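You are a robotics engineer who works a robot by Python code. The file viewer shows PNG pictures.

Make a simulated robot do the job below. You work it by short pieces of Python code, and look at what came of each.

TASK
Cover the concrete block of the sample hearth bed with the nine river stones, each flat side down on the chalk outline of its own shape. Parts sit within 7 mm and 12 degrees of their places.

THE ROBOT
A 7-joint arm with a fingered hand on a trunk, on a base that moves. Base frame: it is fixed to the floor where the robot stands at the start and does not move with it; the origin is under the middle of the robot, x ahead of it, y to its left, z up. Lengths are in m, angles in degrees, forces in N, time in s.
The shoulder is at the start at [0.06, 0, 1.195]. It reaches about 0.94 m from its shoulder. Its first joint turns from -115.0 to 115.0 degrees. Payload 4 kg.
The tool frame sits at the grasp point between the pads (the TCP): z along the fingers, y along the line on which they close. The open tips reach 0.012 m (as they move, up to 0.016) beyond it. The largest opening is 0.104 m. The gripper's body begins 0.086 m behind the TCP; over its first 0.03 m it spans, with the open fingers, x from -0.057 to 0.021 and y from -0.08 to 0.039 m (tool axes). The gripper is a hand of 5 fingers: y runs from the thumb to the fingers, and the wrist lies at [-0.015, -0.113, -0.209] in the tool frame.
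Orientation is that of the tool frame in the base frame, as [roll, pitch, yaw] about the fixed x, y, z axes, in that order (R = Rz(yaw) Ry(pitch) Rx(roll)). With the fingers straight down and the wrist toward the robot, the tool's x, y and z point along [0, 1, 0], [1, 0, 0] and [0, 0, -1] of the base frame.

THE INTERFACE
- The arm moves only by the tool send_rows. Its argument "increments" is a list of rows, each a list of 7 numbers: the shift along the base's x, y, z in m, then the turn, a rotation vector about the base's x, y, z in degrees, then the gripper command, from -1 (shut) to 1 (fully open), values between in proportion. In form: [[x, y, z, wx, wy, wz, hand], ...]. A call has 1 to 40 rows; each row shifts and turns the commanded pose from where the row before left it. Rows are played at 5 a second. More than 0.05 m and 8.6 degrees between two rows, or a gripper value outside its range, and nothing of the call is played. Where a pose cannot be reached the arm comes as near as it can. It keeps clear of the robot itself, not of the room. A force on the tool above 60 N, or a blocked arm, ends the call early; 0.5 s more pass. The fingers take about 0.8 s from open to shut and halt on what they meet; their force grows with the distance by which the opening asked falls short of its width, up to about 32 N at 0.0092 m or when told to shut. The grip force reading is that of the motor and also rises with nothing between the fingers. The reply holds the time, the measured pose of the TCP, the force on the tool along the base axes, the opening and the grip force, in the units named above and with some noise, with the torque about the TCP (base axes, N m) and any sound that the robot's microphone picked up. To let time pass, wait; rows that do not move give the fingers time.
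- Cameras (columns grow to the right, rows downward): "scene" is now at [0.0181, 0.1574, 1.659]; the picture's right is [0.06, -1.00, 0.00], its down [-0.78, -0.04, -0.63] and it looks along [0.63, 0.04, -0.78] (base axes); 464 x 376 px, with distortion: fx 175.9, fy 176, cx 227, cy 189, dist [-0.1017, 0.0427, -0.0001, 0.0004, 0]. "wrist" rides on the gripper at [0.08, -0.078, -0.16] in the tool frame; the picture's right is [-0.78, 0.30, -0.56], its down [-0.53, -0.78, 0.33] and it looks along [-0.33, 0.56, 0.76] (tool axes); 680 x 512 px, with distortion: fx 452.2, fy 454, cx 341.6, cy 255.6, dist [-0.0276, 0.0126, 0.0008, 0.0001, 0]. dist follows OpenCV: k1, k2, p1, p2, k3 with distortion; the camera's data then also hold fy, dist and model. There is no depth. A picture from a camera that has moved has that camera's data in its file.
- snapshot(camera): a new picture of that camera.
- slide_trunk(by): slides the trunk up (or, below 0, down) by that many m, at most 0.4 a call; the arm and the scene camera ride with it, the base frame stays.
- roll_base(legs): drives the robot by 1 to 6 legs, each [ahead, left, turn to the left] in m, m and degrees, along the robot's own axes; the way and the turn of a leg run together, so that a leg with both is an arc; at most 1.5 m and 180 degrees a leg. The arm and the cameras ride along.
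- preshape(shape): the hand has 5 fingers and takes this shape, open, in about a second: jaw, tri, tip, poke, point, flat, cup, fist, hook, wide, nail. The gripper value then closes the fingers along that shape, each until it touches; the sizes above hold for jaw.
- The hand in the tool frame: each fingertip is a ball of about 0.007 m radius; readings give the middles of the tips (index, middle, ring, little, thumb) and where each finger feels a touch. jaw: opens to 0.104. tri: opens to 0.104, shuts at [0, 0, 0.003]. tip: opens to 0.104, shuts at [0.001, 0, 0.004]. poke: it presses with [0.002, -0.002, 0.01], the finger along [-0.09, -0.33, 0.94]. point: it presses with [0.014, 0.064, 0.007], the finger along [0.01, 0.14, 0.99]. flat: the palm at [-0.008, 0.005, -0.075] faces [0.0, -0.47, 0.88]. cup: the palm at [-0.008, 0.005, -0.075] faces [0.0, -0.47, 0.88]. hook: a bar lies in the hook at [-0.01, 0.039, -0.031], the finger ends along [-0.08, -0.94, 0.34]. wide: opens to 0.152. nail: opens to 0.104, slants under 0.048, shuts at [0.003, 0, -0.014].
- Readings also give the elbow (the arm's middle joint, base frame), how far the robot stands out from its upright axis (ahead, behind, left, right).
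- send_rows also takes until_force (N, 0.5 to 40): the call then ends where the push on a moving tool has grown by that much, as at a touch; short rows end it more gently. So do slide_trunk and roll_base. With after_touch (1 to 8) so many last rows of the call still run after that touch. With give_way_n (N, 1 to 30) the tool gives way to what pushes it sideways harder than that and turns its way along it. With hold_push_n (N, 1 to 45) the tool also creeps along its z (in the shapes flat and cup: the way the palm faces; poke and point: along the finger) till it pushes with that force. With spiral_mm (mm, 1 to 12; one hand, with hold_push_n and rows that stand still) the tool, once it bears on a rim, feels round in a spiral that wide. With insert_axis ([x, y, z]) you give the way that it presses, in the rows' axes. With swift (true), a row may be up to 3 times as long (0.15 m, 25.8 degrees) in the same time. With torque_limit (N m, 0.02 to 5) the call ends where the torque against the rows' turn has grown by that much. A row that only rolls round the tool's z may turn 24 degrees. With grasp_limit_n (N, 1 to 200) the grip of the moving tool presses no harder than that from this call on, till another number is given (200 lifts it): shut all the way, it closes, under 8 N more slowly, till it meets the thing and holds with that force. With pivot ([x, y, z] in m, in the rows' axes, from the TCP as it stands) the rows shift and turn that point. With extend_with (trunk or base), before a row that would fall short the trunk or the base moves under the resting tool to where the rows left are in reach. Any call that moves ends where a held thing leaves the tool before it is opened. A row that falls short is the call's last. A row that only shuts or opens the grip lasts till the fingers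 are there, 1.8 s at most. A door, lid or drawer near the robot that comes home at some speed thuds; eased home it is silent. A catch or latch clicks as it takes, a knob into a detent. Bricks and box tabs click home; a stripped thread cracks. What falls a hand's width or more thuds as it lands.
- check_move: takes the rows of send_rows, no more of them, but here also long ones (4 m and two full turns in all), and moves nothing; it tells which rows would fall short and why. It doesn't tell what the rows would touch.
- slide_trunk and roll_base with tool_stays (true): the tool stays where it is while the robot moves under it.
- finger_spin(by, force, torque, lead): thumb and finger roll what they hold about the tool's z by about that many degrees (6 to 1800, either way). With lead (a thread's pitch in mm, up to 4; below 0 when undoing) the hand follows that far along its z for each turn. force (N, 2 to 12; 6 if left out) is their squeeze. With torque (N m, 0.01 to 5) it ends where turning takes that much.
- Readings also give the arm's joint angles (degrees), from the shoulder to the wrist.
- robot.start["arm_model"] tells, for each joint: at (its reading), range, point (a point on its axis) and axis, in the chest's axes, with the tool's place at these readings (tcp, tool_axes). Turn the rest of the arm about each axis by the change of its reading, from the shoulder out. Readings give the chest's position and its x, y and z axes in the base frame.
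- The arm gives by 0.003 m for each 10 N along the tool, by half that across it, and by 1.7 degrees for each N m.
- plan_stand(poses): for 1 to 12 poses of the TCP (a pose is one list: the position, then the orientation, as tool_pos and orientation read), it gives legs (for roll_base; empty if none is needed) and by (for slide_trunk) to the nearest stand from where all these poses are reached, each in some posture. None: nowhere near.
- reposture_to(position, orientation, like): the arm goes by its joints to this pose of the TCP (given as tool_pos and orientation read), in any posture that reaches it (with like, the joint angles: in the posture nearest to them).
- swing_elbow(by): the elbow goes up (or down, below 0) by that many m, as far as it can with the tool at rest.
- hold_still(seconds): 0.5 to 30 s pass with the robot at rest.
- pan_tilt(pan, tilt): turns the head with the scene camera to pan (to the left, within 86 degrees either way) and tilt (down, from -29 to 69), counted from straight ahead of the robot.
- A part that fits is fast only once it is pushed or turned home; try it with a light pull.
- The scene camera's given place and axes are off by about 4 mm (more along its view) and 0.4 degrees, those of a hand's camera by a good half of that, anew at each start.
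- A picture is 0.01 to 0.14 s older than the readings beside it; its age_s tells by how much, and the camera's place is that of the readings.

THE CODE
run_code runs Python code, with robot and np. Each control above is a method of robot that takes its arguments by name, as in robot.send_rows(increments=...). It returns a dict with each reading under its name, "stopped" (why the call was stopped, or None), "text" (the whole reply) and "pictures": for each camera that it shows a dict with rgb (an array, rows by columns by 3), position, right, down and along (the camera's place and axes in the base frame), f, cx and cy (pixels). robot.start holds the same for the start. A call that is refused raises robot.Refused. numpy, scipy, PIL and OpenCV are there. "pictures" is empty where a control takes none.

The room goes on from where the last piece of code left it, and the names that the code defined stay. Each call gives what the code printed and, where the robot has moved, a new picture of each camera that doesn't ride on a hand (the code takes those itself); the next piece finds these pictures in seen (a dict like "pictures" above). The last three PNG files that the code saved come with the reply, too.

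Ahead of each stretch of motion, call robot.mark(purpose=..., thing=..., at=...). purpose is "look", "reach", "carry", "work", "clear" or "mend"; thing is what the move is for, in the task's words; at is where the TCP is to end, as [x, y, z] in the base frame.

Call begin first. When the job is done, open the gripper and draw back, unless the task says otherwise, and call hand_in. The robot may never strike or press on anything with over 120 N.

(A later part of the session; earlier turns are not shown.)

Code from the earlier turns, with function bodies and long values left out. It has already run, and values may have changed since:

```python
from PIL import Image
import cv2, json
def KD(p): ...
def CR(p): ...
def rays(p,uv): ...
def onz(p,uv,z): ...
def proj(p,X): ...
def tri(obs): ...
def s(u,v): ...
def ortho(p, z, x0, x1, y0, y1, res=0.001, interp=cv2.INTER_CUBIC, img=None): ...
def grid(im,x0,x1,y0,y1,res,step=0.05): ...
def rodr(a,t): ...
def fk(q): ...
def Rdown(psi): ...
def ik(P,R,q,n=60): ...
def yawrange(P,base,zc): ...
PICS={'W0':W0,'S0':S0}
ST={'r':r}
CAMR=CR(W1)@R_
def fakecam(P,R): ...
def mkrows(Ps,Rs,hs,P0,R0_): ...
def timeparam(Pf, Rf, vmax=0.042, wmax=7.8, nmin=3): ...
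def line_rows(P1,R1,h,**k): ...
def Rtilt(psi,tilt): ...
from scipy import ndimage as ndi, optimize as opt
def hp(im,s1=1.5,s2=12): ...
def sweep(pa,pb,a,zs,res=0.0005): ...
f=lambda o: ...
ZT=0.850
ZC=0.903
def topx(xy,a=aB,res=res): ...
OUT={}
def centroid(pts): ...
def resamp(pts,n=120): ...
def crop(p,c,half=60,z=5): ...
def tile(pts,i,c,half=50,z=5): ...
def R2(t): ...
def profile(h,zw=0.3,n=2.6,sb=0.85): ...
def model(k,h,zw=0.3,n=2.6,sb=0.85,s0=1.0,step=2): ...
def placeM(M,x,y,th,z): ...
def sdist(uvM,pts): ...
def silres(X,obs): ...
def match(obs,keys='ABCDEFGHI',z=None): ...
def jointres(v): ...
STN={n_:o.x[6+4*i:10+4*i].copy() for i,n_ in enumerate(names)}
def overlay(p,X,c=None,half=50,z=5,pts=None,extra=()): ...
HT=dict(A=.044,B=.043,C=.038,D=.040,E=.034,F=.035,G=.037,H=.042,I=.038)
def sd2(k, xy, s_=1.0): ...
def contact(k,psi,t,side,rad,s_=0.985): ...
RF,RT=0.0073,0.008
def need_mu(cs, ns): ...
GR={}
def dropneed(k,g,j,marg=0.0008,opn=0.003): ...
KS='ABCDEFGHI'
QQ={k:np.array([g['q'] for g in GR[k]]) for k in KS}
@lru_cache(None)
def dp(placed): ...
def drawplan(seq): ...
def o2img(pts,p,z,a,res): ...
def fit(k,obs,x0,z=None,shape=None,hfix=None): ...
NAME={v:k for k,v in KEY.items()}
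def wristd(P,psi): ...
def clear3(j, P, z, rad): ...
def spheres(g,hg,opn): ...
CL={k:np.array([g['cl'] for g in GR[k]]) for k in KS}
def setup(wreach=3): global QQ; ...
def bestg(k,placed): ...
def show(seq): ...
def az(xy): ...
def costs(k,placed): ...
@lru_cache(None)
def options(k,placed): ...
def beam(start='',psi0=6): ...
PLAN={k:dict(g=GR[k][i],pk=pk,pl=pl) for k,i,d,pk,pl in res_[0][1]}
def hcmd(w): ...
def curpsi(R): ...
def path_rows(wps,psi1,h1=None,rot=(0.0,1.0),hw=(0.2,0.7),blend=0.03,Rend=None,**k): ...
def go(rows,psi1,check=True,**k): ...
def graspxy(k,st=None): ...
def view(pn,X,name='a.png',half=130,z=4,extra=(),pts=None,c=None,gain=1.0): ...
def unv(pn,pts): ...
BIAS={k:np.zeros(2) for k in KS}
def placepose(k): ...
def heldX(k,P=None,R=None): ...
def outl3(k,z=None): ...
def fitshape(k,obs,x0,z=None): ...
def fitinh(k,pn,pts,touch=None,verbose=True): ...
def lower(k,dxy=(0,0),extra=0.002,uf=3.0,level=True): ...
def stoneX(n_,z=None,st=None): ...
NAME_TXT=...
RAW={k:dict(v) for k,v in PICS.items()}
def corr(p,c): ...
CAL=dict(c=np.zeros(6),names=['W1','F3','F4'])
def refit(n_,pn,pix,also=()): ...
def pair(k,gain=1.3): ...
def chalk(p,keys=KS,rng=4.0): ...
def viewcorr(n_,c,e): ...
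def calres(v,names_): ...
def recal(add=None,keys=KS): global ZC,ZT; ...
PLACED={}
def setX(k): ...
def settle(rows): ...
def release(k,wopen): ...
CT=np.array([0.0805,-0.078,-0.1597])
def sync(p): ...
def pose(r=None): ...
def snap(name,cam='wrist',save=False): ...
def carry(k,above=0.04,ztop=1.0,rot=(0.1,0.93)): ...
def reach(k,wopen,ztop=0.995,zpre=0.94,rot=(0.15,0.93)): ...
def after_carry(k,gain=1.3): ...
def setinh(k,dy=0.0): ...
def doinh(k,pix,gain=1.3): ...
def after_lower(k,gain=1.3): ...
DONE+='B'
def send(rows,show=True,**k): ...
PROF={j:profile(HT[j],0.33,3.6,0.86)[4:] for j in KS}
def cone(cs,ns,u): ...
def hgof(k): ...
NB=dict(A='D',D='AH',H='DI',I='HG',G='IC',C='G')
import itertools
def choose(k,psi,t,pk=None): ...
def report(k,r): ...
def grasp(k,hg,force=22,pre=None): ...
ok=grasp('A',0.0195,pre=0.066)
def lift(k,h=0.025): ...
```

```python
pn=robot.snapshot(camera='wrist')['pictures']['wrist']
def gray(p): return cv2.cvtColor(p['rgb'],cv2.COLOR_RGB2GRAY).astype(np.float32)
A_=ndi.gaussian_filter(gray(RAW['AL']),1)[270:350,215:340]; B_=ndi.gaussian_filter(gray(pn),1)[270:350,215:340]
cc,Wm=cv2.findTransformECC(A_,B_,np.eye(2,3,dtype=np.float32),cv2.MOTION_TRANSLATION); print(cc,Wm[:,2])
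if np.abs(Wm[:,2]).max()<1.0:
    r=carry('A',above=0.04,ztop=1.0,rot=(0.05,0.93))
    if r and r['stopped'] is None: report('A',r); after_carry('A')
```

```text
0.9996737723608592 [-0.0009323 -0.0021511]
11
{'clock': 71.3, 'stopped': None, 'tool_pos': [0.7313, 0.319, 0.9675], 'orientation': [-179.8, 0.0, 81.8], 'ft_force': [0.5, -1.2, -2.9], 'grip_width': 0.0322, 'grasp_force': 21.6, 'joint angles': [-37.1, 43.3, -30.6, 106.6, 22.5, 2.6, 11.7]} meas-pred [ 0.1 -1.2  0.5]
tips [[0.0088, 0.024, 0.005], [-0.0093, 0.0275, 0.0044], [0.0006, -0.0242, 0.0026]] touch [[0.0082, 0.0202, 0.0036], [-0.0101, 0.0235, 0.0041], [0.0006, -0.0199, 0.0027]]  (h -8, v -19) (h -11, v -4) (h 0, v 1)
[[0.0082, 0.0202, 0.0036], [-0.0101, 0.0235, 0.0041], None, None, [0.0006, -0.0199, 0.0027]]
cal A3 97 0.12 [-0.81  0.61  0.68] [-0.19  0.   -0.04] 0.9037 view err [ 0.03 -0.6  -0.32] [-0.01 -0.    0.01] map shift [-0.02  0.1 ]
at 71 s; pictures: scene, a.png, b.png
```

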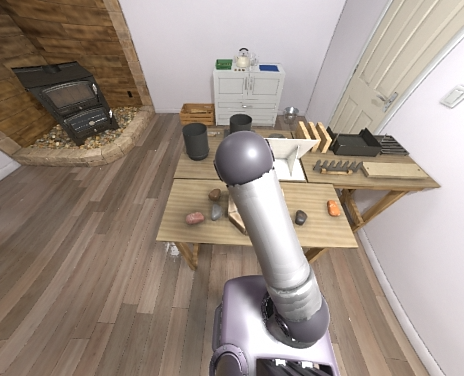

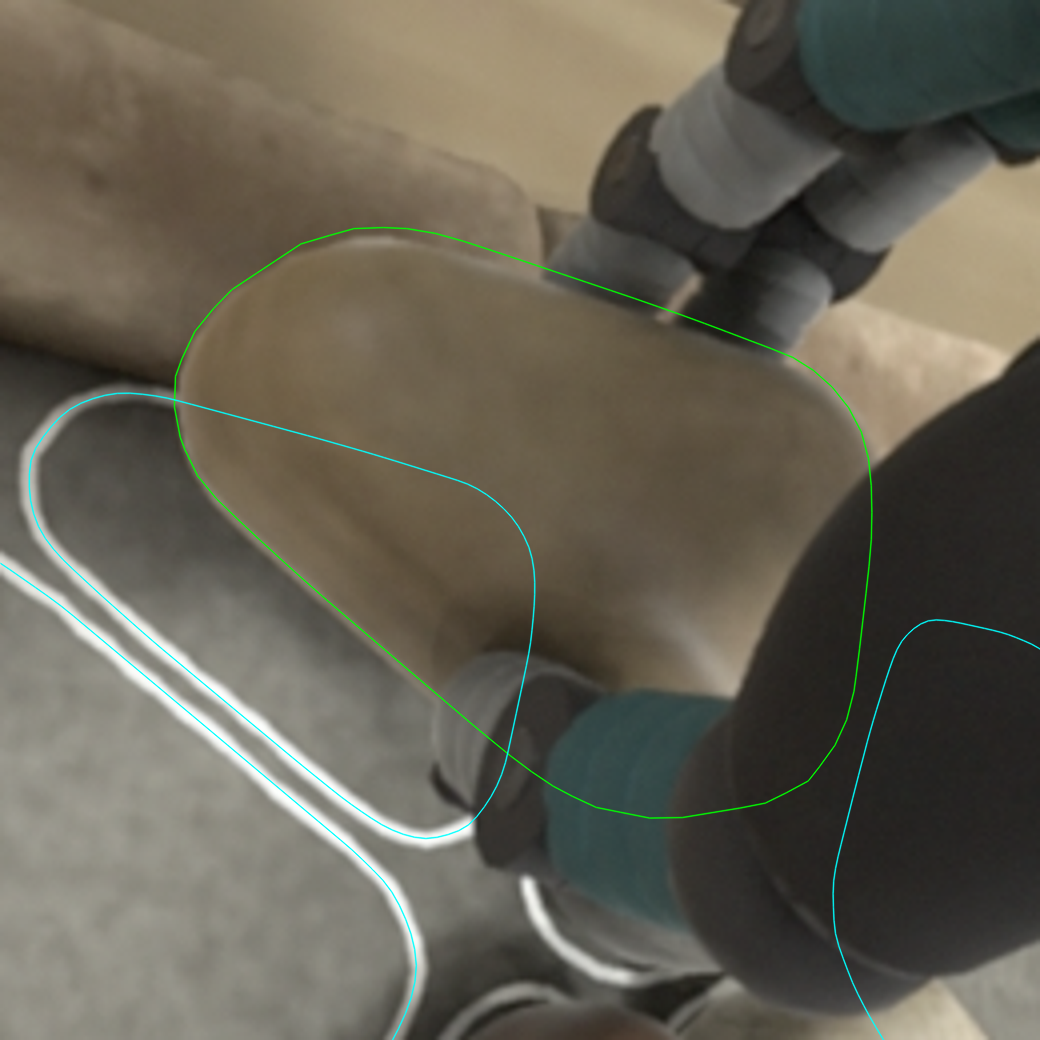

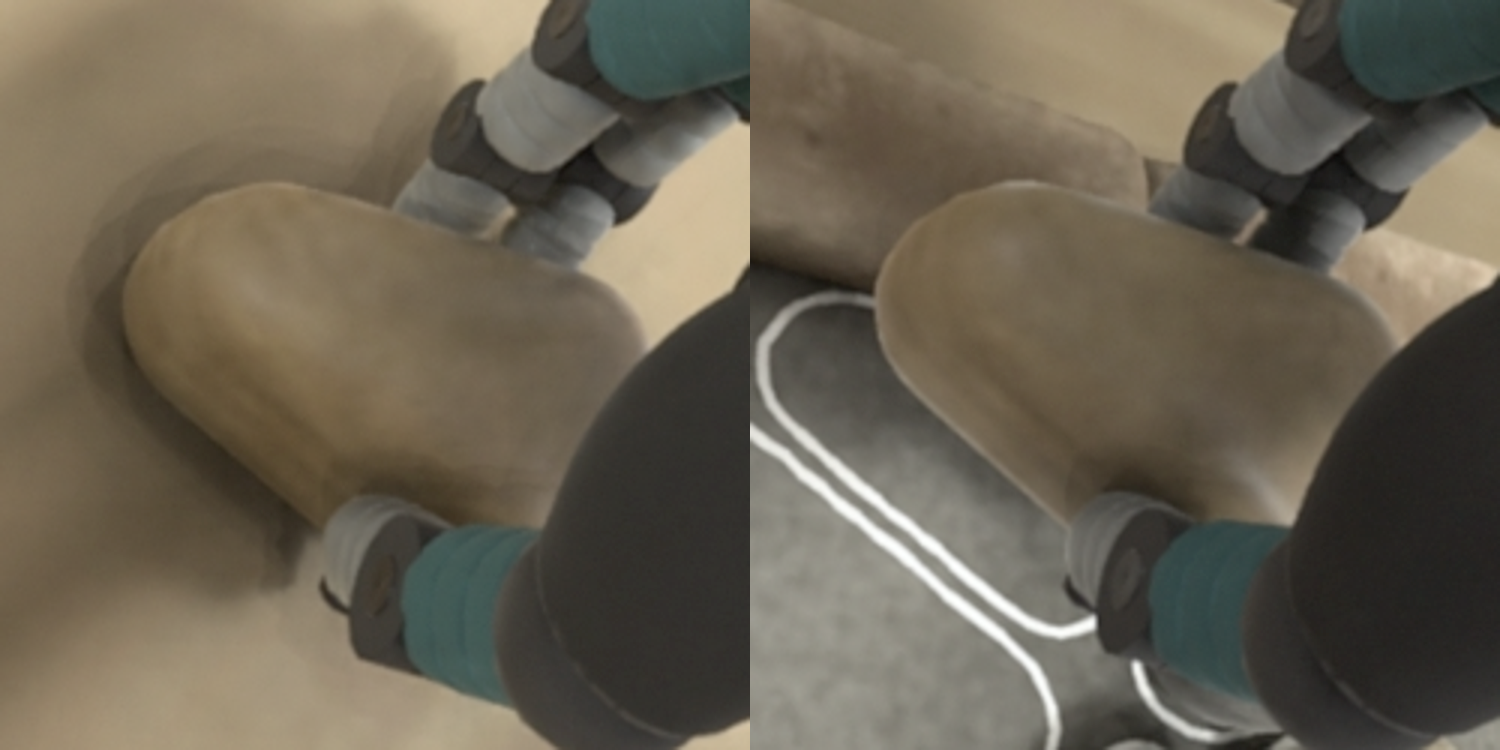

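```python
BIAS['A']=np.array([0.0002,0.0008])
doinh('A',[(380,237),(430,243),(490,263),(545,280),(670,319),(785,357),(825,380),(855,418),(868,460),(430,698),(360,642),(280,570),(215,505),(187,455),(178,400),(190,350),(225,303),(280,263),(335,243)])
import shutil; shutil.copy('a.png','c.png')
P,R,psi=placepose('A')
if np.linalg.norm((P-pose()[0])[:2])<0.006:
    r=lower('A',level=True,extra=0.002); report('A',r); after_lower('A')
```

```text
in hand change mm [-0.5 -0.8 -0. ] deg [-0.1 -1.1  0. ] h 0.0397 rms 0.54 touch [ 0.1 -0.6 -0.7]
[0.73199315 0.32152928 0.92677713] [180.   -1.1  81.8] -8.2 now [0.73099832 0.31964132 0.96716107]
target [0.732  0.3215 0.9268] -8.2 10
{'clock': 74.3, 'stopped': "stopped in row 10: the force on the tool changed by as much as was asked; the commanded pose now lies on the row's line, as far along as the tool got", 'tool_pos': [0.7323, 0.3223, 0.9278], 'orientation': [-179.9, -1.3, 81.9], 'ft_force': [0.5, -0.3, -0.4], 'grip_width': 0.0333, 'grasp_force': 22.4, 'joint angles': [-32.2, 47.5, -24.3, 106.0, 22.7, -3.4, 11.9]} meas-pred [0.2 1.  3.7]
tips [[0.0088, 0.0232, 0.0038], [-0.0093, 0.0275, 0.0044], [-0.0004, -0.0245, 0.003]] touch [[0.0065, 0.0195, 0.005], [-0.0105, 0.0237, 0.0047], [-0.0015, -0.0194, 0.0028]]  (h -31, v 15) (h -17, v 4) (h -12, v -2)
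[[0.0065, 0.0195, 0.005], [-0.0105, 0.0237, 0.0047], None, None, [-0.0015, -0.0194, 0.0028]]
cal A4 44 0.13 [-0.8   0.63  0.65] [-0.2   0.01 -0.04] 0.9036 view err [ 0.01 -0.12  0.15] [ 0.   -0.01  0.01] map shift [-0.    0.02]
at 74 s; pictures: scene, c.png, a.png
```

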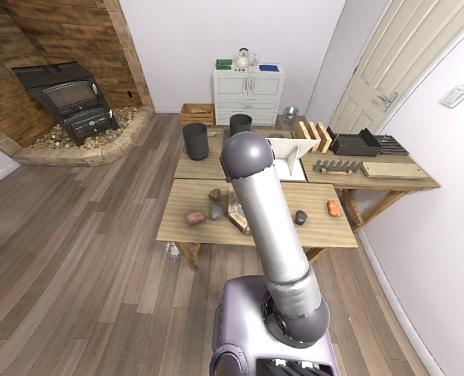

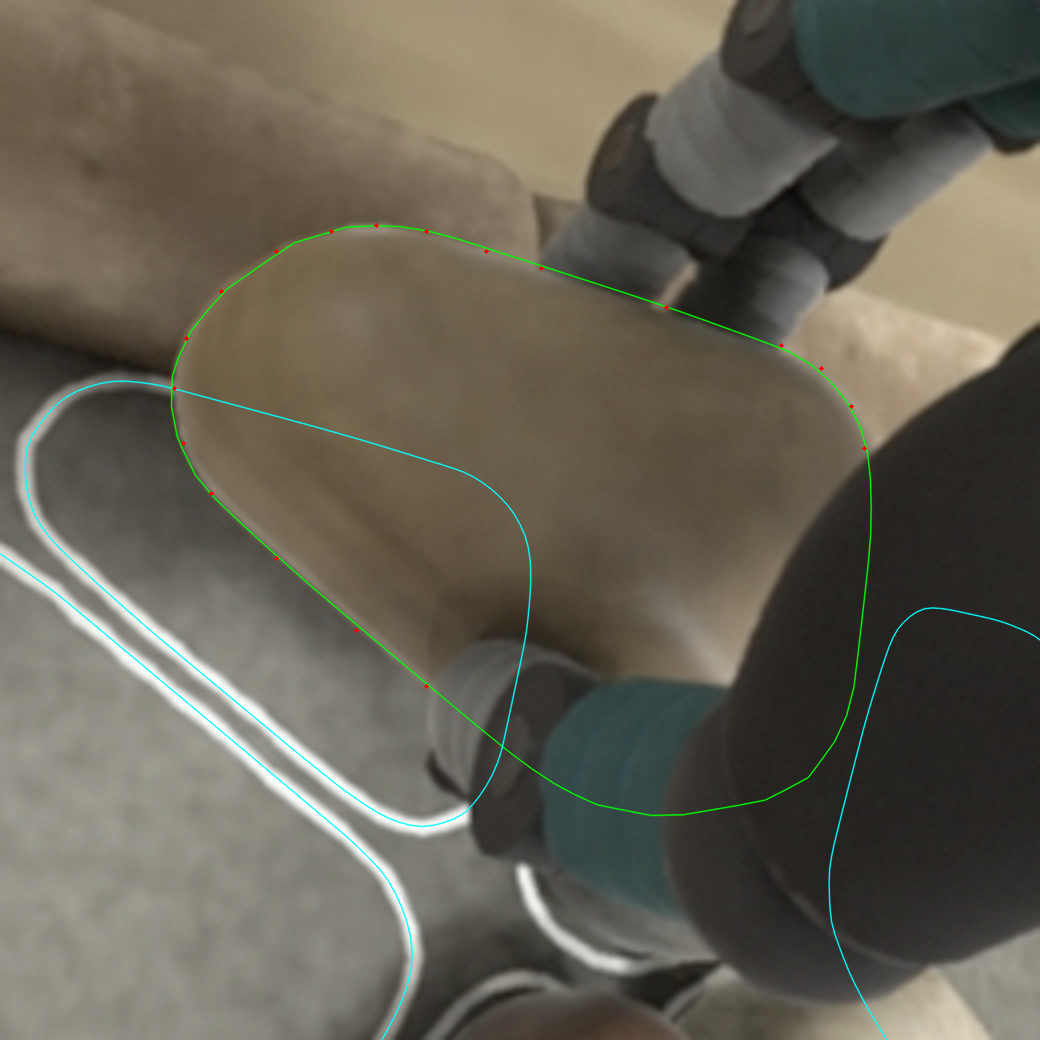

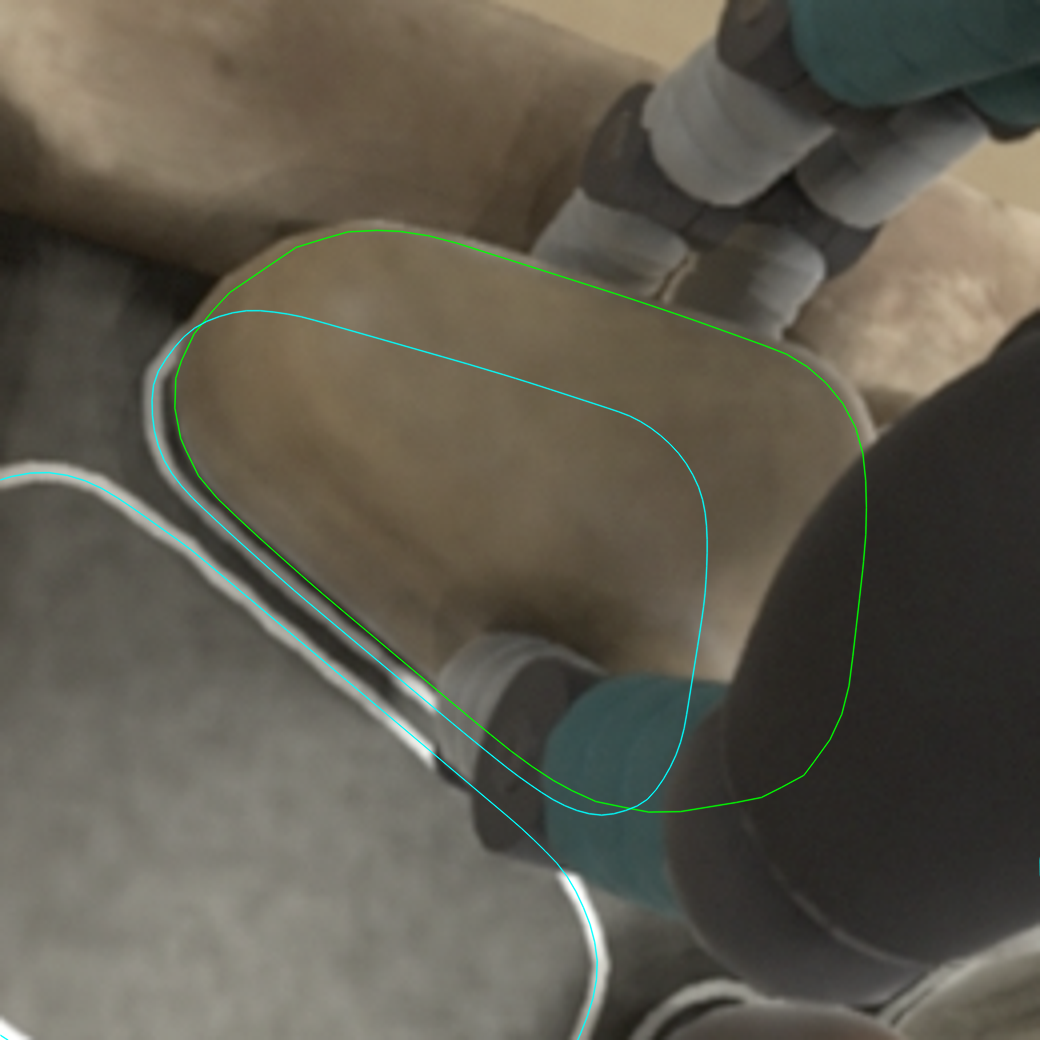

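```python
def toolplane(uv,x):
    p=dict(RAW['A4']); p.update(position=CT,right=CAMR[0],down=CAMR[1],along=CAMR[2]); p=corr(p,CAL['c'])
    d=rays(p,uv); o=p['position']; return (o+d*((x-o[0])/d[:,0:1]))
print('thumb pin',toolplane(unv('A4',[(513,760)]),0.008).round(4),'index DIP,PIP',toolplane(unv('A4',[(615,145),(758,15)]),0.0155).round(4), ST['r']['fingertips'])
r=release('A',0.051); DONE+='A'
view('A5',setX('A'),'b.png',extra=[outl3(k) for k in 'DH'],half=130,z=4,gain=1.3)
pt=dict(RAW['A4']); pt.update(position=CT,right=CAMR[0],down=CAMR[1],along=CAMR[2]); pt=corr(pt,CAL['c']); 
def sideview(pn,x):
    ys=np.arange(-0.09,0.09,0.00025); zs=np.arange(-0.08,0.03,0.00025); Y,Z=np.meshgrid(ys,zs)
    uv=proj(pt,np.c_[np.full(Y.size,x),Y.ravel(),Z.ravel()]).astype(np.float32)
    im=cv2.remap(RAW[pn]['rgb'],uv[:,0].reshape(Y.shape),uv[:,1].reshape(Y.shape),cv2.INTER_CUBIC); im=(255*(im/255.)**0.7).astype(np.uint8)
    for y in np.arange(-0.08,0.09,0.01):
        for z in np.arange(-0.07,0.03,0.01): cv2.drawMarker(im,(int((y+0.09)/0.00025),int((z+0.08)/0.00025)),(255,255,0) if abs(y)>1e-6 and abs(z)>1e-6 else (255,0,0),cv2.MARKER_CROSS,5,1)
    return im
Image.fromarray(np.vstack([np.hstack([sideview('E1',0.008),sideview('E1',0.0155)]),np.hstack([sideview('W3',0.008),sideview('W3',0.0155)])])).save('a.png')
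```

```text
thumb pin [[ 0.008  -0.0344 -0.0179]] index DIP,PIP [[ 0.0155  0.0329 -0.0084]
 [ 0.0155  0.0402 -0.0308]] [[0.0088, 0.0232, 0.0038], [-0.0093, 0.0275, 0.0044], [-0.0248, -0.0038, -0.0658], [-0.0369, -0.0051, -0.0709], [-0.0004, -0.0245, 0.003]]
{'clock': 75.7, 'stopped': None, 'tool_pos': [0.7323, 0.3222, 0.9282], 'orientation': [-179.8, -1.3, 81.9], 'ft_force': [-0.4, -1.5, 1.0], 'grip_width': 0.0551, 'grasp_force': 0.0, 'joint angles': [-32.1, 47.5, -24.3, 106.0, 22.7, -3.3, 11.9]} meas-pred [0.  0.4 0.4]
[[0.0085, 0.0319, 0.0039], [-0.0085, 0.0379, 0.0035], [-0.0003, -0.0342, 0.0035]] None
at 76 s; pictures: scene, b.png, a.png
```

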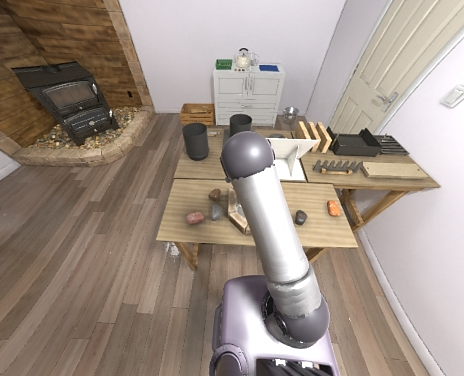

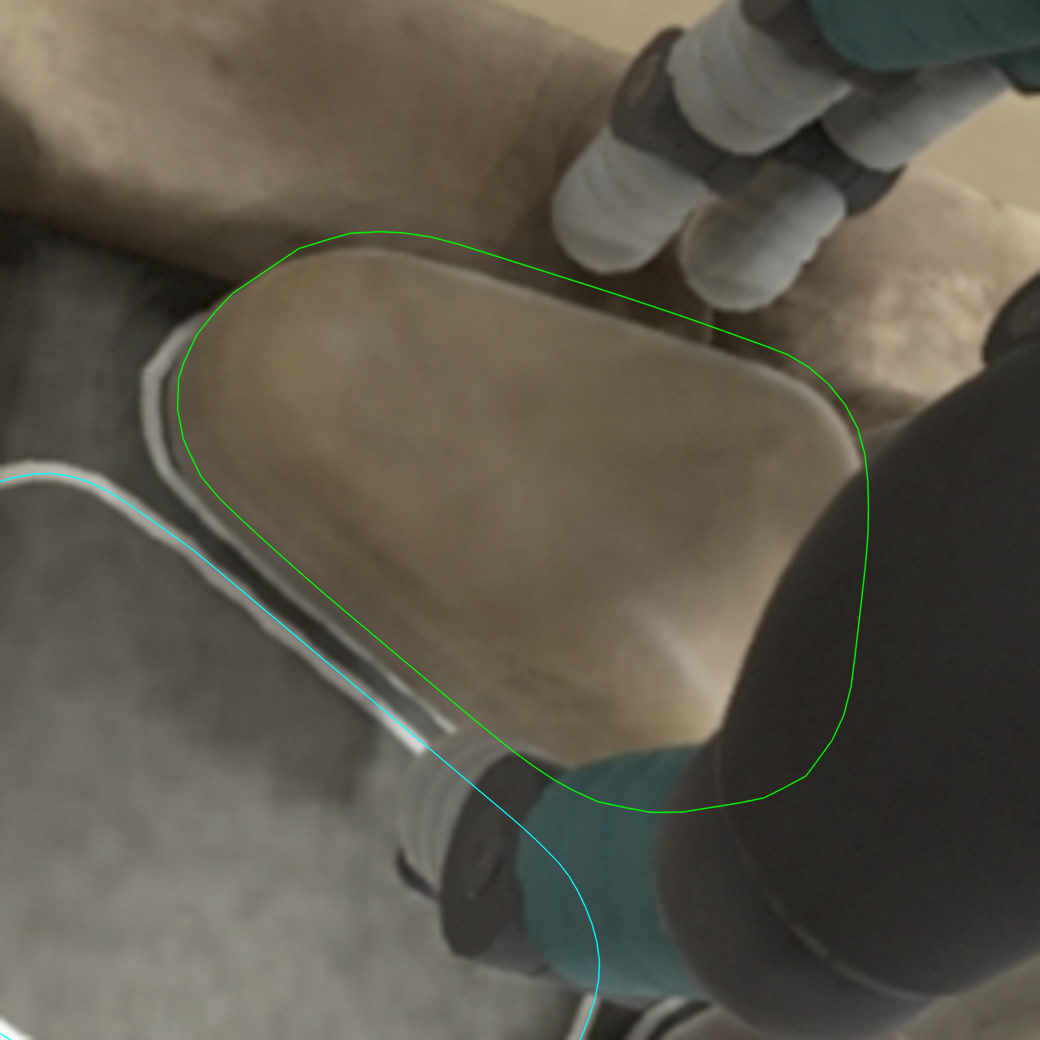

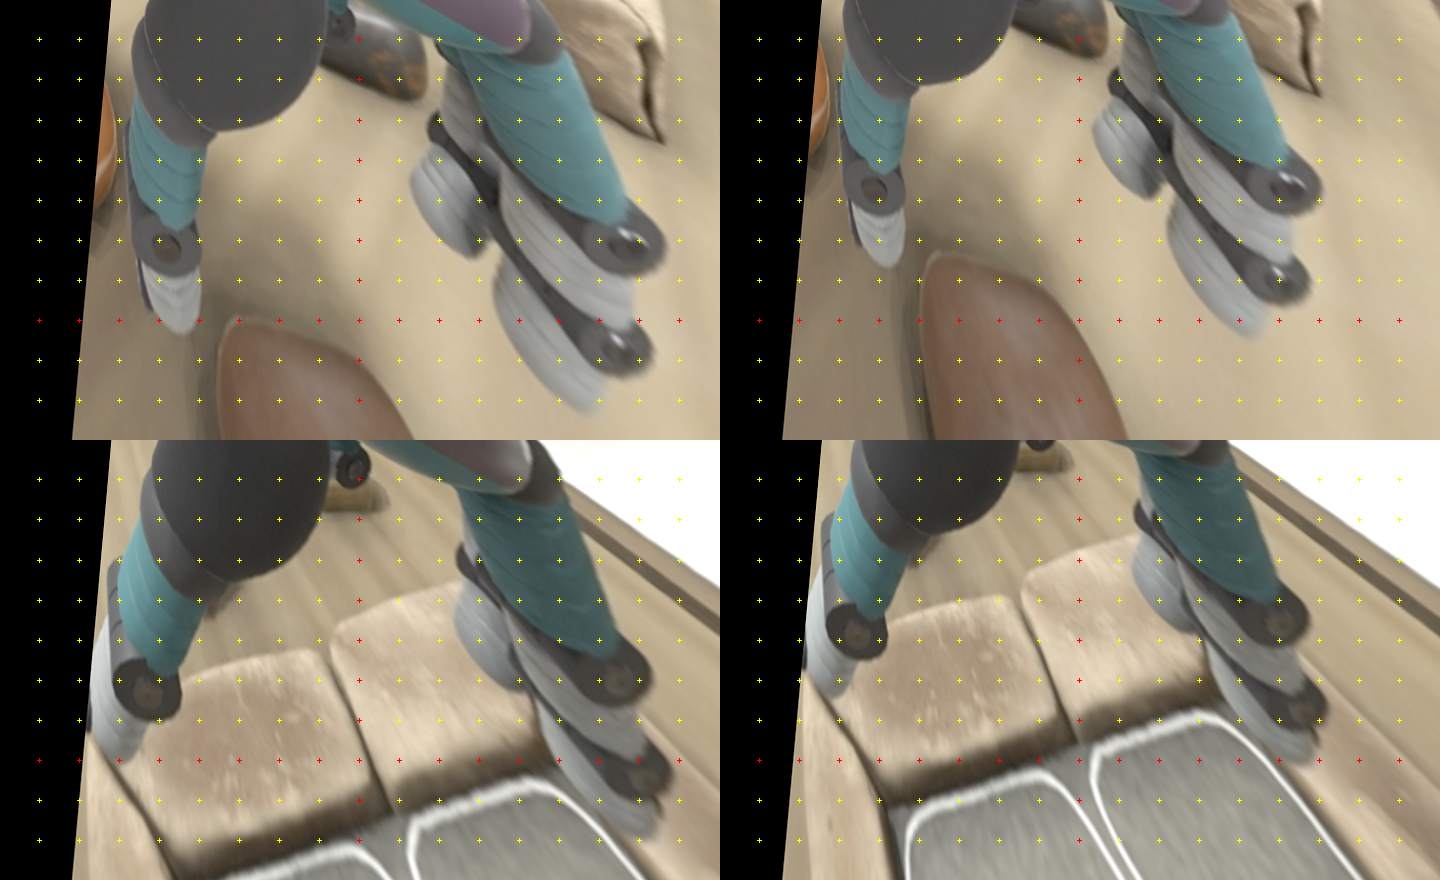

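```python
def fitplaced(k,pn,pix):
    pts=unv(pn,pix) if not isinstance(pix,np.ndarray) else pix
    v,e=fit(k,[(pn,pts)],np.r_[OUT[k]['c'],0,STN[NAME[k]][3]],z=ZC,shape=PLAN[k].get('sh'),hfix=STN[NAME[k]][3]); PLACED[k]=v
    print(k,'off mm',((v[:2]-OUT[k]['c'])*1000).round(1),'deg',v[2].round(1),'rms',round(float(e),2))
recal('A5','DH'); recal('B5','ACG'); recal('E5','ABDHI'); recal('F5','GHIC')
fitplaced('A','A5',[(365,248),(420,257),(520,287),(640,325),(760,364),(810,388),(845,425),(860,465),(445,712),(360,640),(270,560),(205,497),(180,450),(175,400),(195,345),(240,295),(300,260)])
fitplaced('B','B5',[(440,224),(490,231),(560,270),(620,313),(680,357),(725,398),(760,455),(787,540),(585,828),(500,812),(400,783),(300,755),(245,728),(207,680),(275,310),(320,268),(375,238)])
fitplaced('E','E5',[(600,293),(650,300),(700,335),(730,385),(740,440),(730,520),(712,620),(685,710),(650,755),(610,780),(540,795),(400,748),(335,713),(285,665),(260,600),(262,530),(300,470),(380,415),(470,358),(540,313)])
fitplaced('F','F5',[(258,435),(272,385),(315,345),(370,317),(440,305),(490,313),(560,352),(640,402),(710,442),(748,490),(470,668),(400,612),(320,545),(275,495)])
def spheres(g,hg,opn):
    sg=np.array([-1,1,1])[:,None]; cs=g['cs']; u=g['u']; w=g['w']+2*opn
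    ot=np.interp(w,[.042,.075,.102],[.007,.002,-.007]); of=np.interp(w,[.042,.075,.102],[.007,.004,-.003])
    P=np.r_[cs,cs+sg*u*opn,cs+sg*u*(opn+np.array([ot*0.6,of,of]))[:,None]]; z=np.r_[[hg]*6,hg+0.012,hg+0.013,hg+0.013]; rad=np.array([RT,RF,RF]*3)
    return P,z,rad
def clearance(k,g,hg=0.021,opn=0.0012,bias=(0,0)):
    P,z,rad=spheres(g,hg,opn); out=[]
    for j in KS:
        if j==k or np.linalg.norm(OUT[j]['c']-OUT[k]['c'])>0.125: out.append(0.03); continue
        st=PLACED.get(j,np.r_[OUT[j]['c'],0]); out.append(clear3(j,(P+OUT[k]['c']+bias-st[:2])@R2(st[2]),z,rad))
    return np.array(out)
HT['A']=0.040; PROF['A']=profile(0.041,0.33,3.0,0.86)[4:]
for k in 'CDGHI':
    for g in GR[k]: g['cl']=clearance(k,g)
    CL[k]=np.array([g['cl'] for g in GR[k]])
def table(cases):
  for k,sub in cases:
    placed=DONE+sub; idx=[KS.index(j) for j in placed]; d=CL[k][:,idx].min(1); print(k,'with',sub or '-')
    last=None
    for lim in (0.003,0.0015,0.0,-0.001,-0.002,-0.003):
        m=np.where(d>=lim)[0]
        if len(m):
            i=m[QQ[k][m].argmin()]; g=GR[k][i]
            if i!=last: print('   q%4.1f psi%4d t%3d mu%4.1f dev%s w%2d dl%2d cl%4.1f by %s'%(QQ[k][i],(g['psi']+180)%360-180,round(g['t']*1000),g['mu'],g['dev'].round(),g['w']*1000,g['dl']*1000,d[i]*1000,placed[CL[k][i,idx].argmin()]))
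            last=i
table([('D','H'),('D',''),('C','G'),('C',''),('G','C'),('G','IC'),('G','I'),('I','G'),('I','H'),('I',''),('I','GH'),('H','I'),('H','D')])
```

```text
cal A5 40 0.13 [-0.79  0.66  0.6 ] [-0.2   0.01 -0.03] 0.9036 view err [-0.06 -0.36  0.26] [-0.01 -0.    0.  ] map shift [-0.    0.04]
cal A5 40 0.13 [-0.79  0.66  0.6 ] [-0.2   0.01 -0.03] 0.9036 view err [-0.06 -0.36  0.26] [-0.01 -0.    0.  ] map shift [0. 0.]
cal E5 222 0.13 [-0.85  0.69  0.64] [-0.21  0.01 -0.03] 0.9033 view err [ 0.56 -0.53  0.31] [-0.02 -0.03 -0.02] map shift [-0.05  0.04]
cal F5 134 0.13 [-0.82  0.67  0.65] [-0.21  0.02 -0.03] 0.9034 view err [-0.2  -0.01 -0.16] [-0.01  0.01 -0.02] map shift [0.03 0.02]
A off mm [-1.9 -0.8] deg -0.6 rms 0.8
B off mm [1.8 0.7] deg -0.1 rms 1.22
E off mm [-2.3  0.7] deg -0.6 rms 1.78
F off mm [ 0.4 -2.6] deg -0.5 rms 1.47
D with H
   q 7.9 psi  96 t  0 mu20.7 dev[18. 25.  2.] w79 dl 3 cl 1.7 by E
   q 7.5 psi  96 t  2 mu18.8 dev[12. 30.  3.] w79 dl 4 cl-0.3 by E
   q 4.9 psi  92 t  0 mu15.2 dev[10. 22.  4.] w81 dl 3 cl-1.9 by E
D with -
   q 7.9 psi  96 t  0 mu20.7 dev[18. 25.  2.] w79 dl 3 cl 1.7 by E
   q 7.5 psi  96 t  2 mu18.8 dev[12. 30.  3.] w79 dl 4 cl-0.3 by E
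   q 4.9 psi  92 t  0 mu15.2 dev[10. 22.  4.] w81 dl 3 cl-1.9 by E
C with G
   q14.1 psi  28 t -8 mu25.9 dev[24. 11. 20.] w75 dl 3 cl 3.0 by G
   q 6.2 psi  28 t -6 mu16.4 dev[15. 16. 19.] w76 dl 2 cl 0.8 by G
   q 2.8 psi  28 t -4 mu10.1 dev[ 9. 21. 18.] w76 dl 0 cl-1.1 by G
   q 1.5 psi  28 t -2 mu 5.1 dev[ 2. 27. 16.] w76 dl 0 cl-2.9 by G
C with -
   q 1.1 psi  24 t -2 mu 4.4 dev[ 4. 23. 14.] w76 dl 0 cl 4.3 by B
G with C
   q 9.4 psi -76 t-12 mu14.4 dev[12.  7. 10.] w55 dl 2 cl 4.8 by F
   q 8.0 psi -80 t-12 mu11.6 dev[10.  3.  6.] w54 dl 1 cl 2.1 by F
   q 6.8 psi -80 t-10 mu12.8 dev[11.  3.  6.] w54 dl 1 cl 0.1 by F
   q 5.8 psi -80 t -8 mu13.8 dev[12.  3.  5.] w54 dl 1 cl-1.9 by F
   q 5.3 psi -84 t-10 mu 8.9 dev[8. 1. 2.] w54 dl 0 cl-2.5 by F
G with IC
   q15.3 psi 160 t  4 mu24.8 dev[23. 22. 18.] w87 dl 1 cl 4.6 by C
   q10.8 psi 160 t  2 mu18.7 dev[17. 20. 24.] w87 dl 0 cl 2.5 by C
   q 8.2 psi 160 t  0 mu13.3 dev[12. 17. 27.] w88 dl 1 cl 0.4 by C
   q 6.8 psi -80 t-10 mu12.8 dev[11.  3.  6.] w54 dl 1 cl-0.6 by I
   q 5.8 psi -80 t -8 mu13.8 dev[12.  3.  5.] w54 dl 1 cl-1.9 by F
   q 5.3 psi -84 t-10 mu 8.9 dev[8. 1. 2.] w54 dl 0 cl-2.5 by F
G with I
   q 2.5 psi   4 t  0 mu 3.9 dev[ 2.  9. 17.] w90 dl 2 cl 3.6 by F
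   q 2.4 psi   4 t  2 mu 1.2 dev[ 1. 16. 15.] w90 dl 1 cl 1.6 by F
   q 2.3 psi   8 t  0 mu 1.0 dev[ 1. 17. 18.] w90 dl 1 cl-0.3 by F
I with G
   q 9.9 psi  68 t -4 mu14.2 dev[11.  7. 17.] w80 dl 3 cl 3.1 by E
   q 5.8 psi  76 t  2 mu15.9 dev[13. 10. 17.] w83 dl 4 cl 1.4 by G
I with H
   q 6.5 psi -80 t -8 mu 7.2 dev[ 4. 31. 14.] w87 dl 4 cl 4.6 by H
   q 5.4 psi -84 t -8 mu 2.8 dev[ 2. 30. 21.] w88 dl 2 cl 0.8 by H
I with -
   q 4.8 psi  92 t  6 mu 6.3 dev[ 5. 11. 26.] w88 dl 3 cl20.8 by F
I with GH
   q12.4 psi 112 t  4 mu24.2 dev[22. 36. 14.] w81 dl 4 cl-0.4 by G
   q11.9 psi 112 t  2 mu25.2 dev[23. 32. 19.] w80 dl 2 cl-1.4 by F
   q11.3 psi 116 t  4 mu21.4 dev[19. 42.  8.] w79 dl 6 cl-2.5 by F
H with I
   q 2.1 psi 152 t  0 mu10.4 dev[10.  6. 11.] w51 dl 2 cl13.2 by E
H with D
   q 1.4 psi-132 t -2 mu 7.3 dev[ 6. 13.  1.] w73 dl 2 cl 3.3 by D
   q 1.1 psi-136 t -2 mu 4.7 dev[ 2. 16.  7.] w73 dl 3 cl-0.1 by D
at 76 s; pictures: none, as the robot has not moved
```

```python
choose('I',92,0.006)
r=reach('I',0.102,ztop=0.995,zpre=0.948)
p=snap('I1',save=True); view('I1',stoneX('greyL'),gain=1.2,extra=[stoneX('brown')])
```

```text
I 92 0.006 6.3 [ 5. 11. 26.] 0.0884 0.0038 pick -4
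9 [0.62693234 0.48336394] -4.032219753717584
{'clock': 78.0, 'stopped': None, 'tool_pos': [0.6265, 0.4838, 0.9461], 'orientation': [179.9, -0.1, 85.8], 'ft_force': [0.1, -0.1, 0.9], 'grip_width': 0.0967, 'grasp_force': 0.1, 'joint angles': [-75.6, 53.6, -47.2, 107.5, 29.9, 9.5, 31.6]} meas-pred [-0.1  1.1 -1.3]
at 78 s; pictures: scene, I1.png, a.png
```

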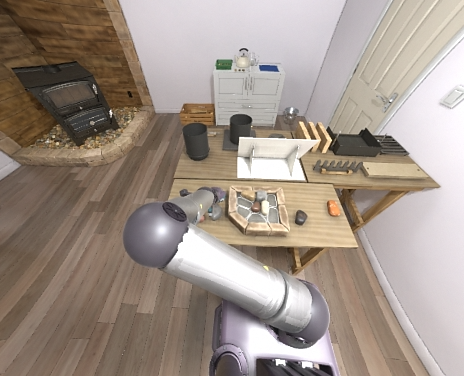

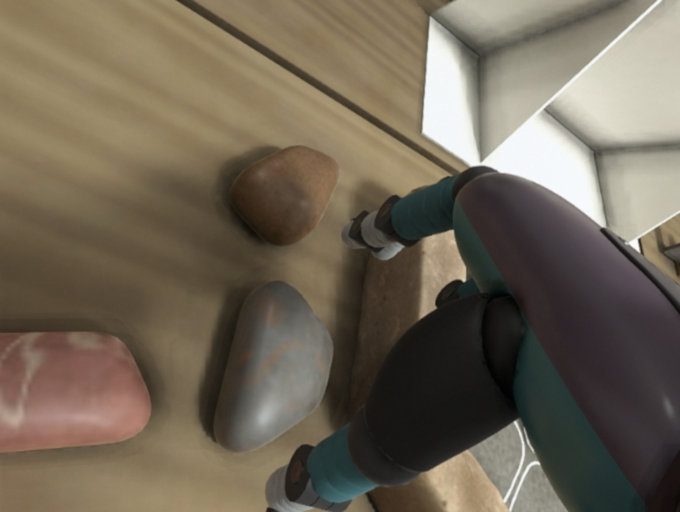

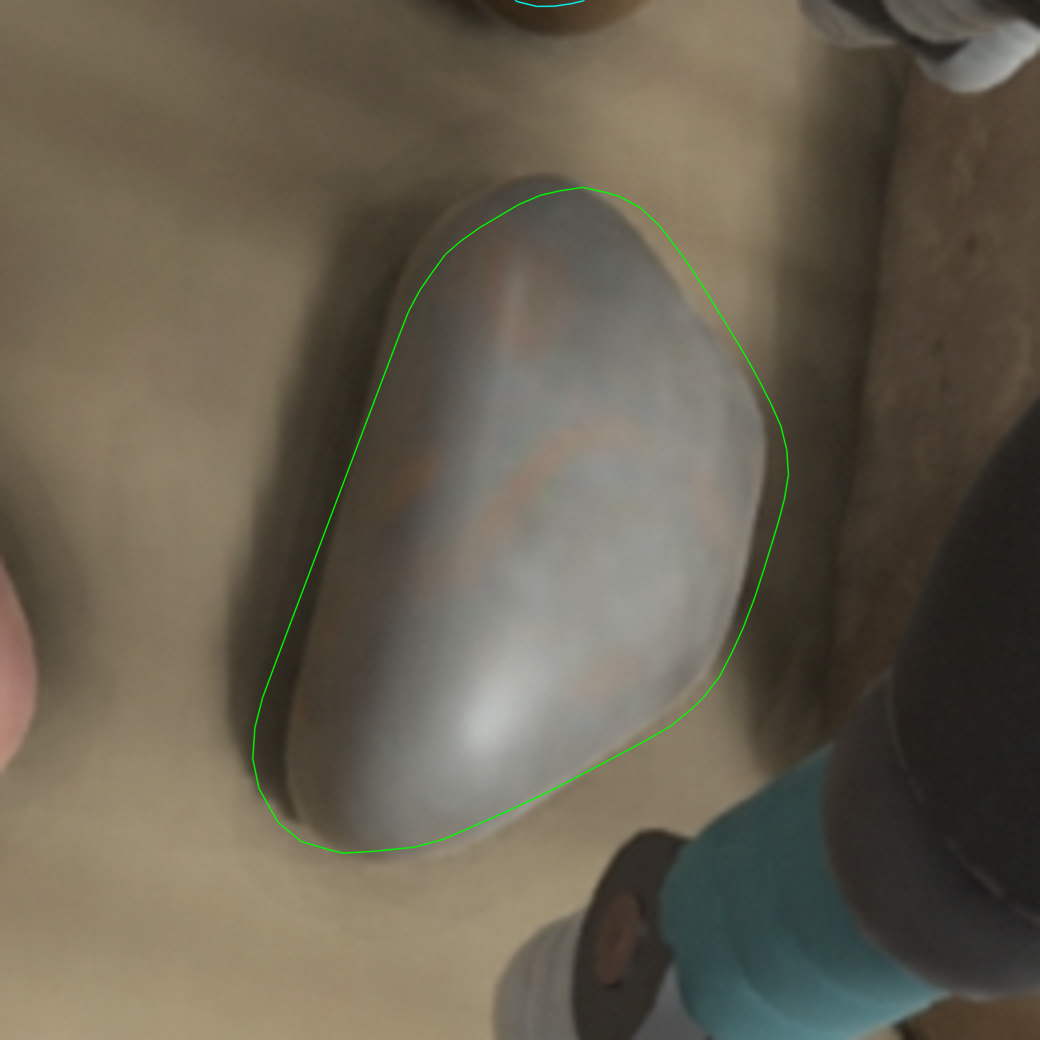

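```python
print(ST['r']['fingertips'],ST['h'])
pts=refit('greyL','I1',[(545,174),(590,187),(635,230),(690,305),(740,370),(764,425),(764,480),(748,570),(725,650),(690,705),(620,752),(540,805),(460,848),(400,863),(345,853),(305,825),(287,775),(292,700),(320,580),(355,440),(390,305),(420,240),(470,197)])
u=match([('I1',pts)],'DHI'); print([(k,round(float(e),2),np.round(v,4).tolist()) for e,k,v in u[:3]])
view('I1',stoneX('greyL'),'c.png',pts=pts,gain=1.2,z=3)
PICS['I1b']=PICS['I1']; PICS['I1p']=PICS['I1']; RAW['I1b']=RAW['I1']; RAW['I1p']=RAW['I1']
view('I1b',stoneX('brown'),'a.png',gain=1.2,half=80,z=6)
view('I1p',stoneX('pink'),'b.png',gain=1.2,half=100,z=5,c=(90,390))
```

```text
[[0.0079, 0.0538, 0.004], [-0.0092, 0.0591, 0.0041], [-0.0246, -0.0073, -0.0554], [-0.0357, -0.0077, -0.0624], [0.0002, -0.0588, 0.0013]] 1.0
greyL [0.6316, 0.4768, -88.5749, 0.0394, 0.3922, 4.2832, 1.021] 0.65 moved [ 1.9 -0.4] 7.5
[('I', 0.93, [0.6312, 0.4772, -87.5468, 0.0448]), ('D', 3.92, [0.6298, 0.4791, 117.3455, 0.051]), ('D', 7.75, [0.6297, 0.4813, -64.11, 0.0558])]
at 78 s; pictures: c.png, a.png, b.png
```

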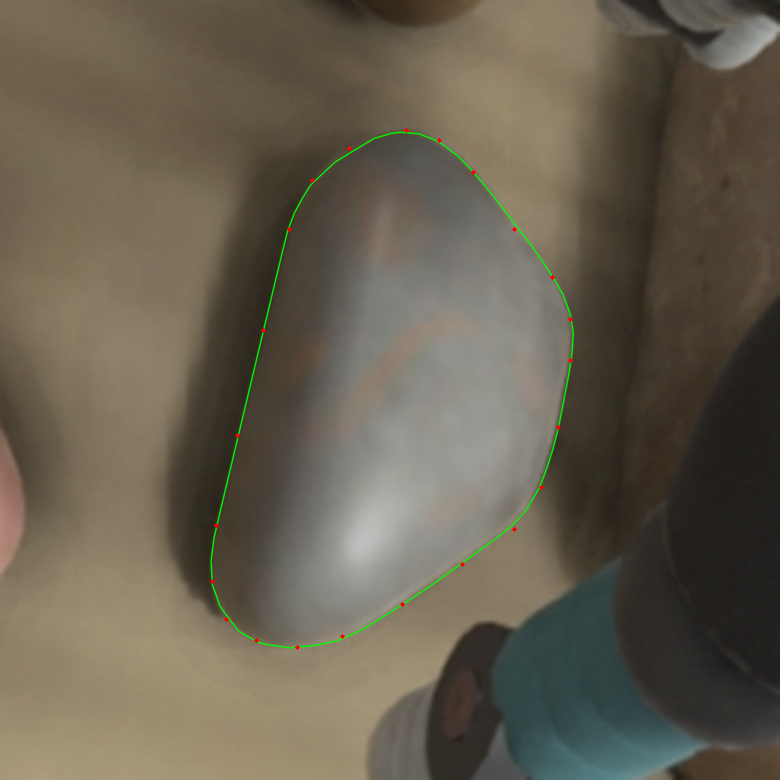

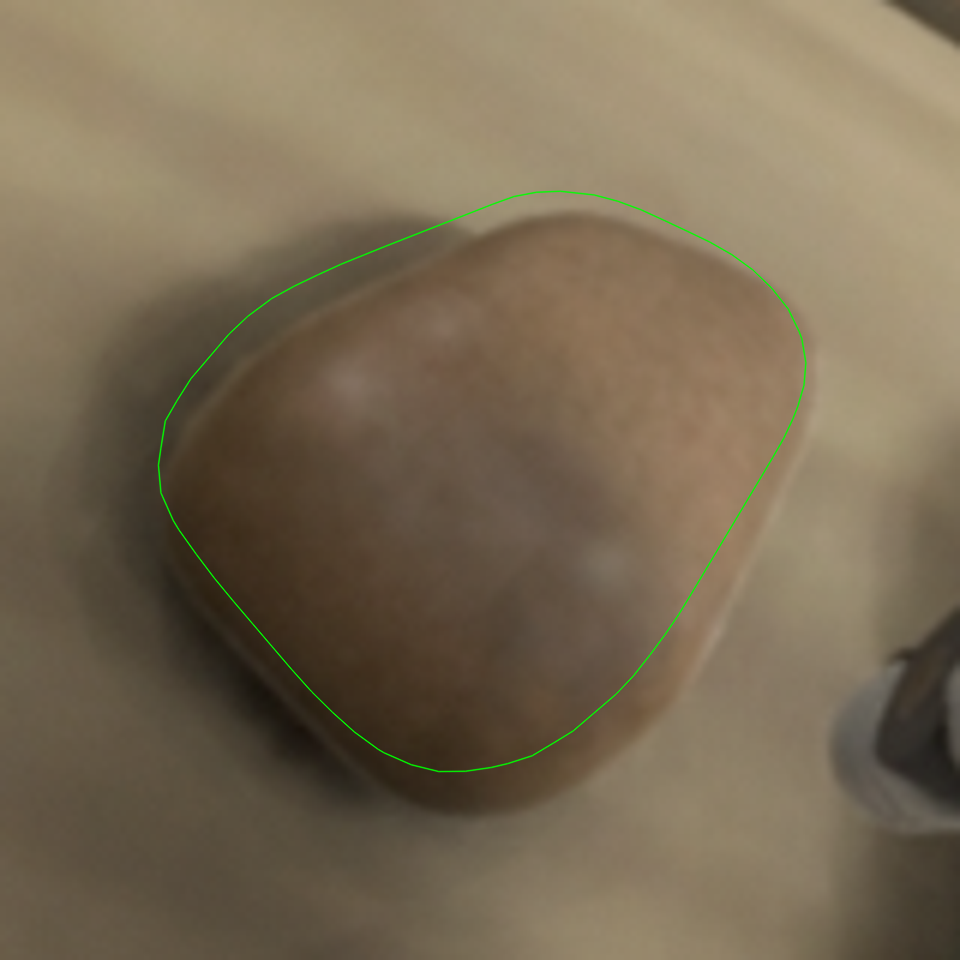

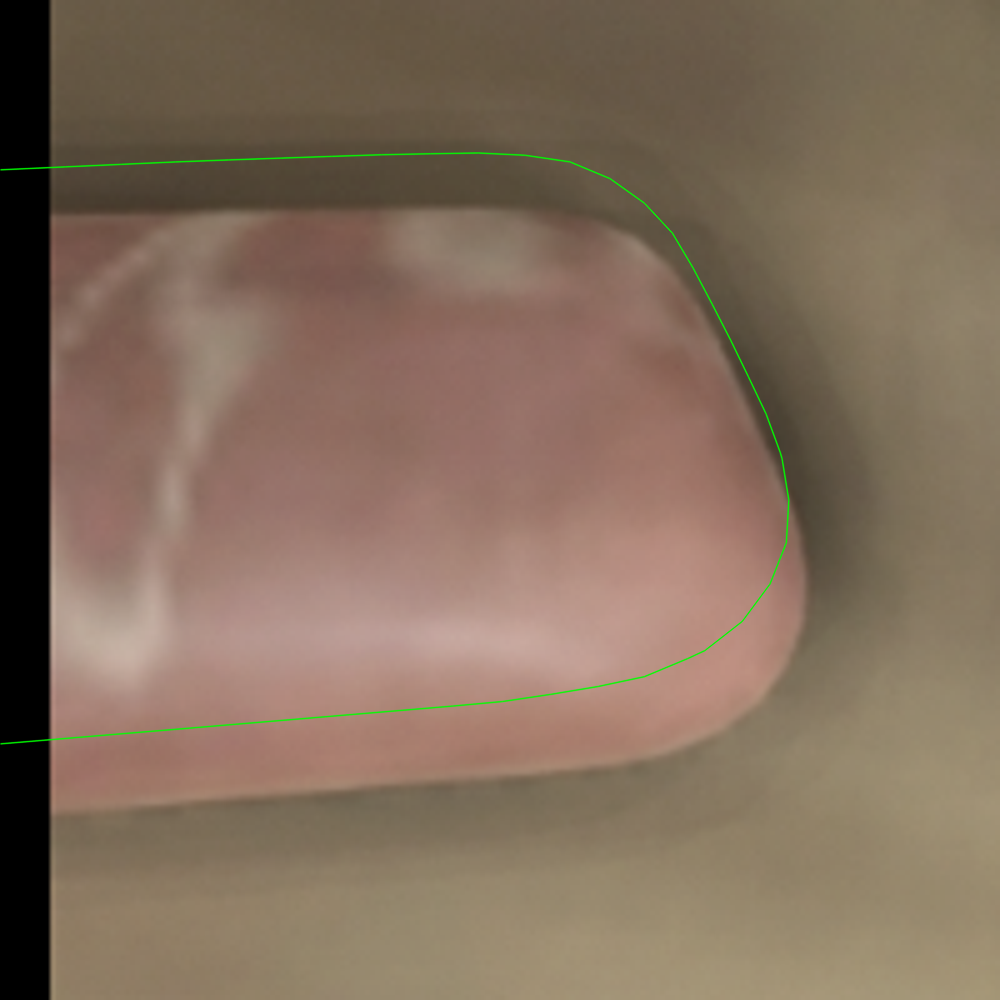

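```python
pts=refit('brown','I1b',[(570,212),(640,220),(710,248),(770,285),(808,330),(815,390),(795,470),(755,560),(715,645),(660,725),(590,778),(520,808),(460,815),(400,798),(340,750),(260,675),(190,600),(163,545),(165,490),(190,425),(245,360),(320,308),(420,260),(500,226)])
u=match([('I1b',pts)],'HD'); print([(k,round(float(e),2),np.round(v,4).tolist()) for e,k,v in u[:3]])
pts=refit('pink','I1p',[(55,213),(200,211),(350,209),(490,207),(570,215),(635,238),(685,285),(730,365),(775,460),(800,530),(807,595),(793,665),(755,712),(695,745),(620,765),(480,778),(300,794),(160,806),(55,813)])
print(fit('D',[('I1p',pts)],STN['pink']+[0,0,180,0]))
pn=robot.snapshot(camera='wrist')['pictures']['wrist']
Image.fromarray(np.hstack([crop(q,(390,240),70,4) for q in (RAW['I1'],pn,RAW['W3'])])).save('a.png')
```

```text
brown [0.7426, 0.5065, -81.0513, 0.0391, 0.3562, 4.1476, 1.021] 0.6 moved [-4.4 -2.3] 3.4
[('H', 0.85, [0.7421, 0.5066, -81.621, 0.0423]), ('D', 5.16, [0.7474, 0.5045, 80.8076, 0.0326]), ('H', 5.42, [0.7409, 0.5066, 82.2044, 0.0443])]
pink [0.5777, 0.5751, -138.9192, 0.0423, 0.3991, 3.7822, 1.011] 0.59 moved [-4.8 -3.3] -2.4
(array([ 0.57966909,  0.57362562, 36.82005582,  0.04211378]), np.float64(5.648581246239287))
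at 80 s; pictures: a.png
```

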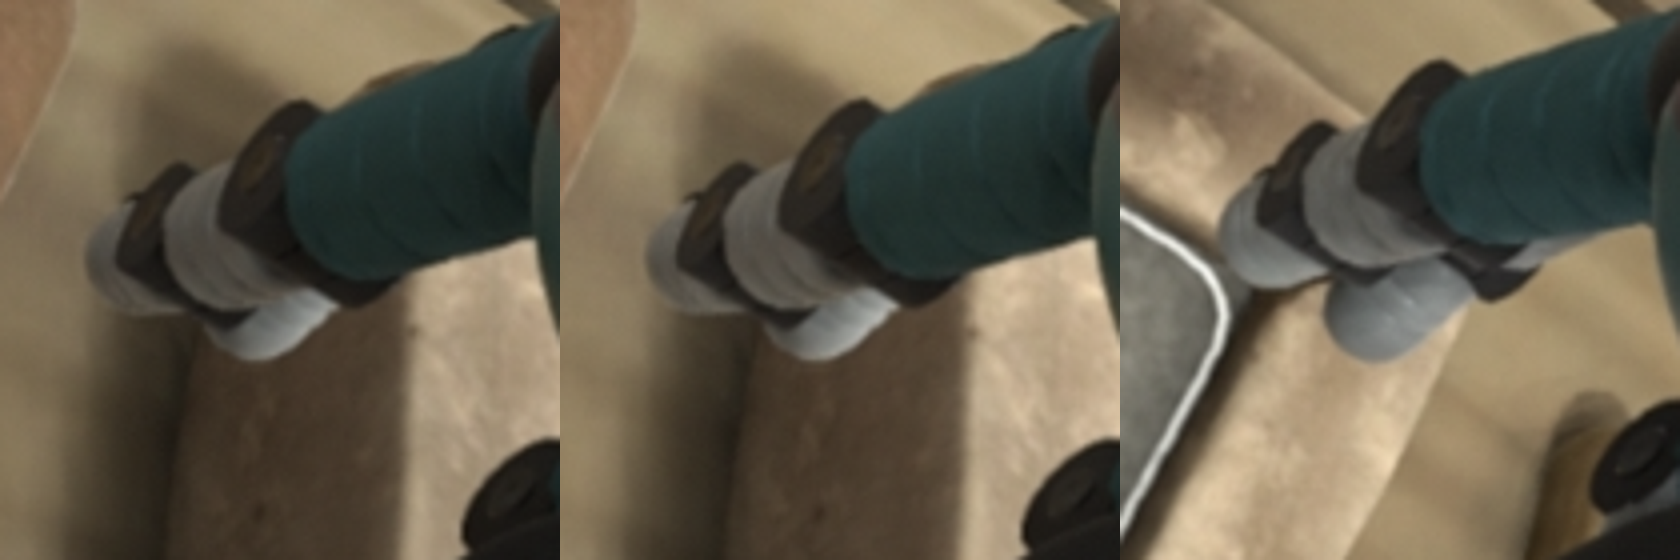

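```python
r=robot.preshape(shape='tri'); ST['r']=r; print(r['fingertips'],r['grip_width'],r['tool_pos'],pose()[0]); ST['h']=1.0
if r['grip_width']>0.100:
    ok=grasp('I',0.0205,force=26); print(ok)
    view('I2',stoneX('greyL'),gain=1.2,half=140)
```

```text
[[0.0081, 0.0543, 0.0035], [-0.0092, 0.0591, 0.0041], [-0.0246, -0.0073, -0.0554], [-0.0357, -0.0077, -0.0624], [0.0002, -0.0588, 0.0013]] 0.0967 [0.6266, 0.484, 0.9464] [0.62685986 0.48389027 0.94734833]
at 84 s; pictures: scene
```

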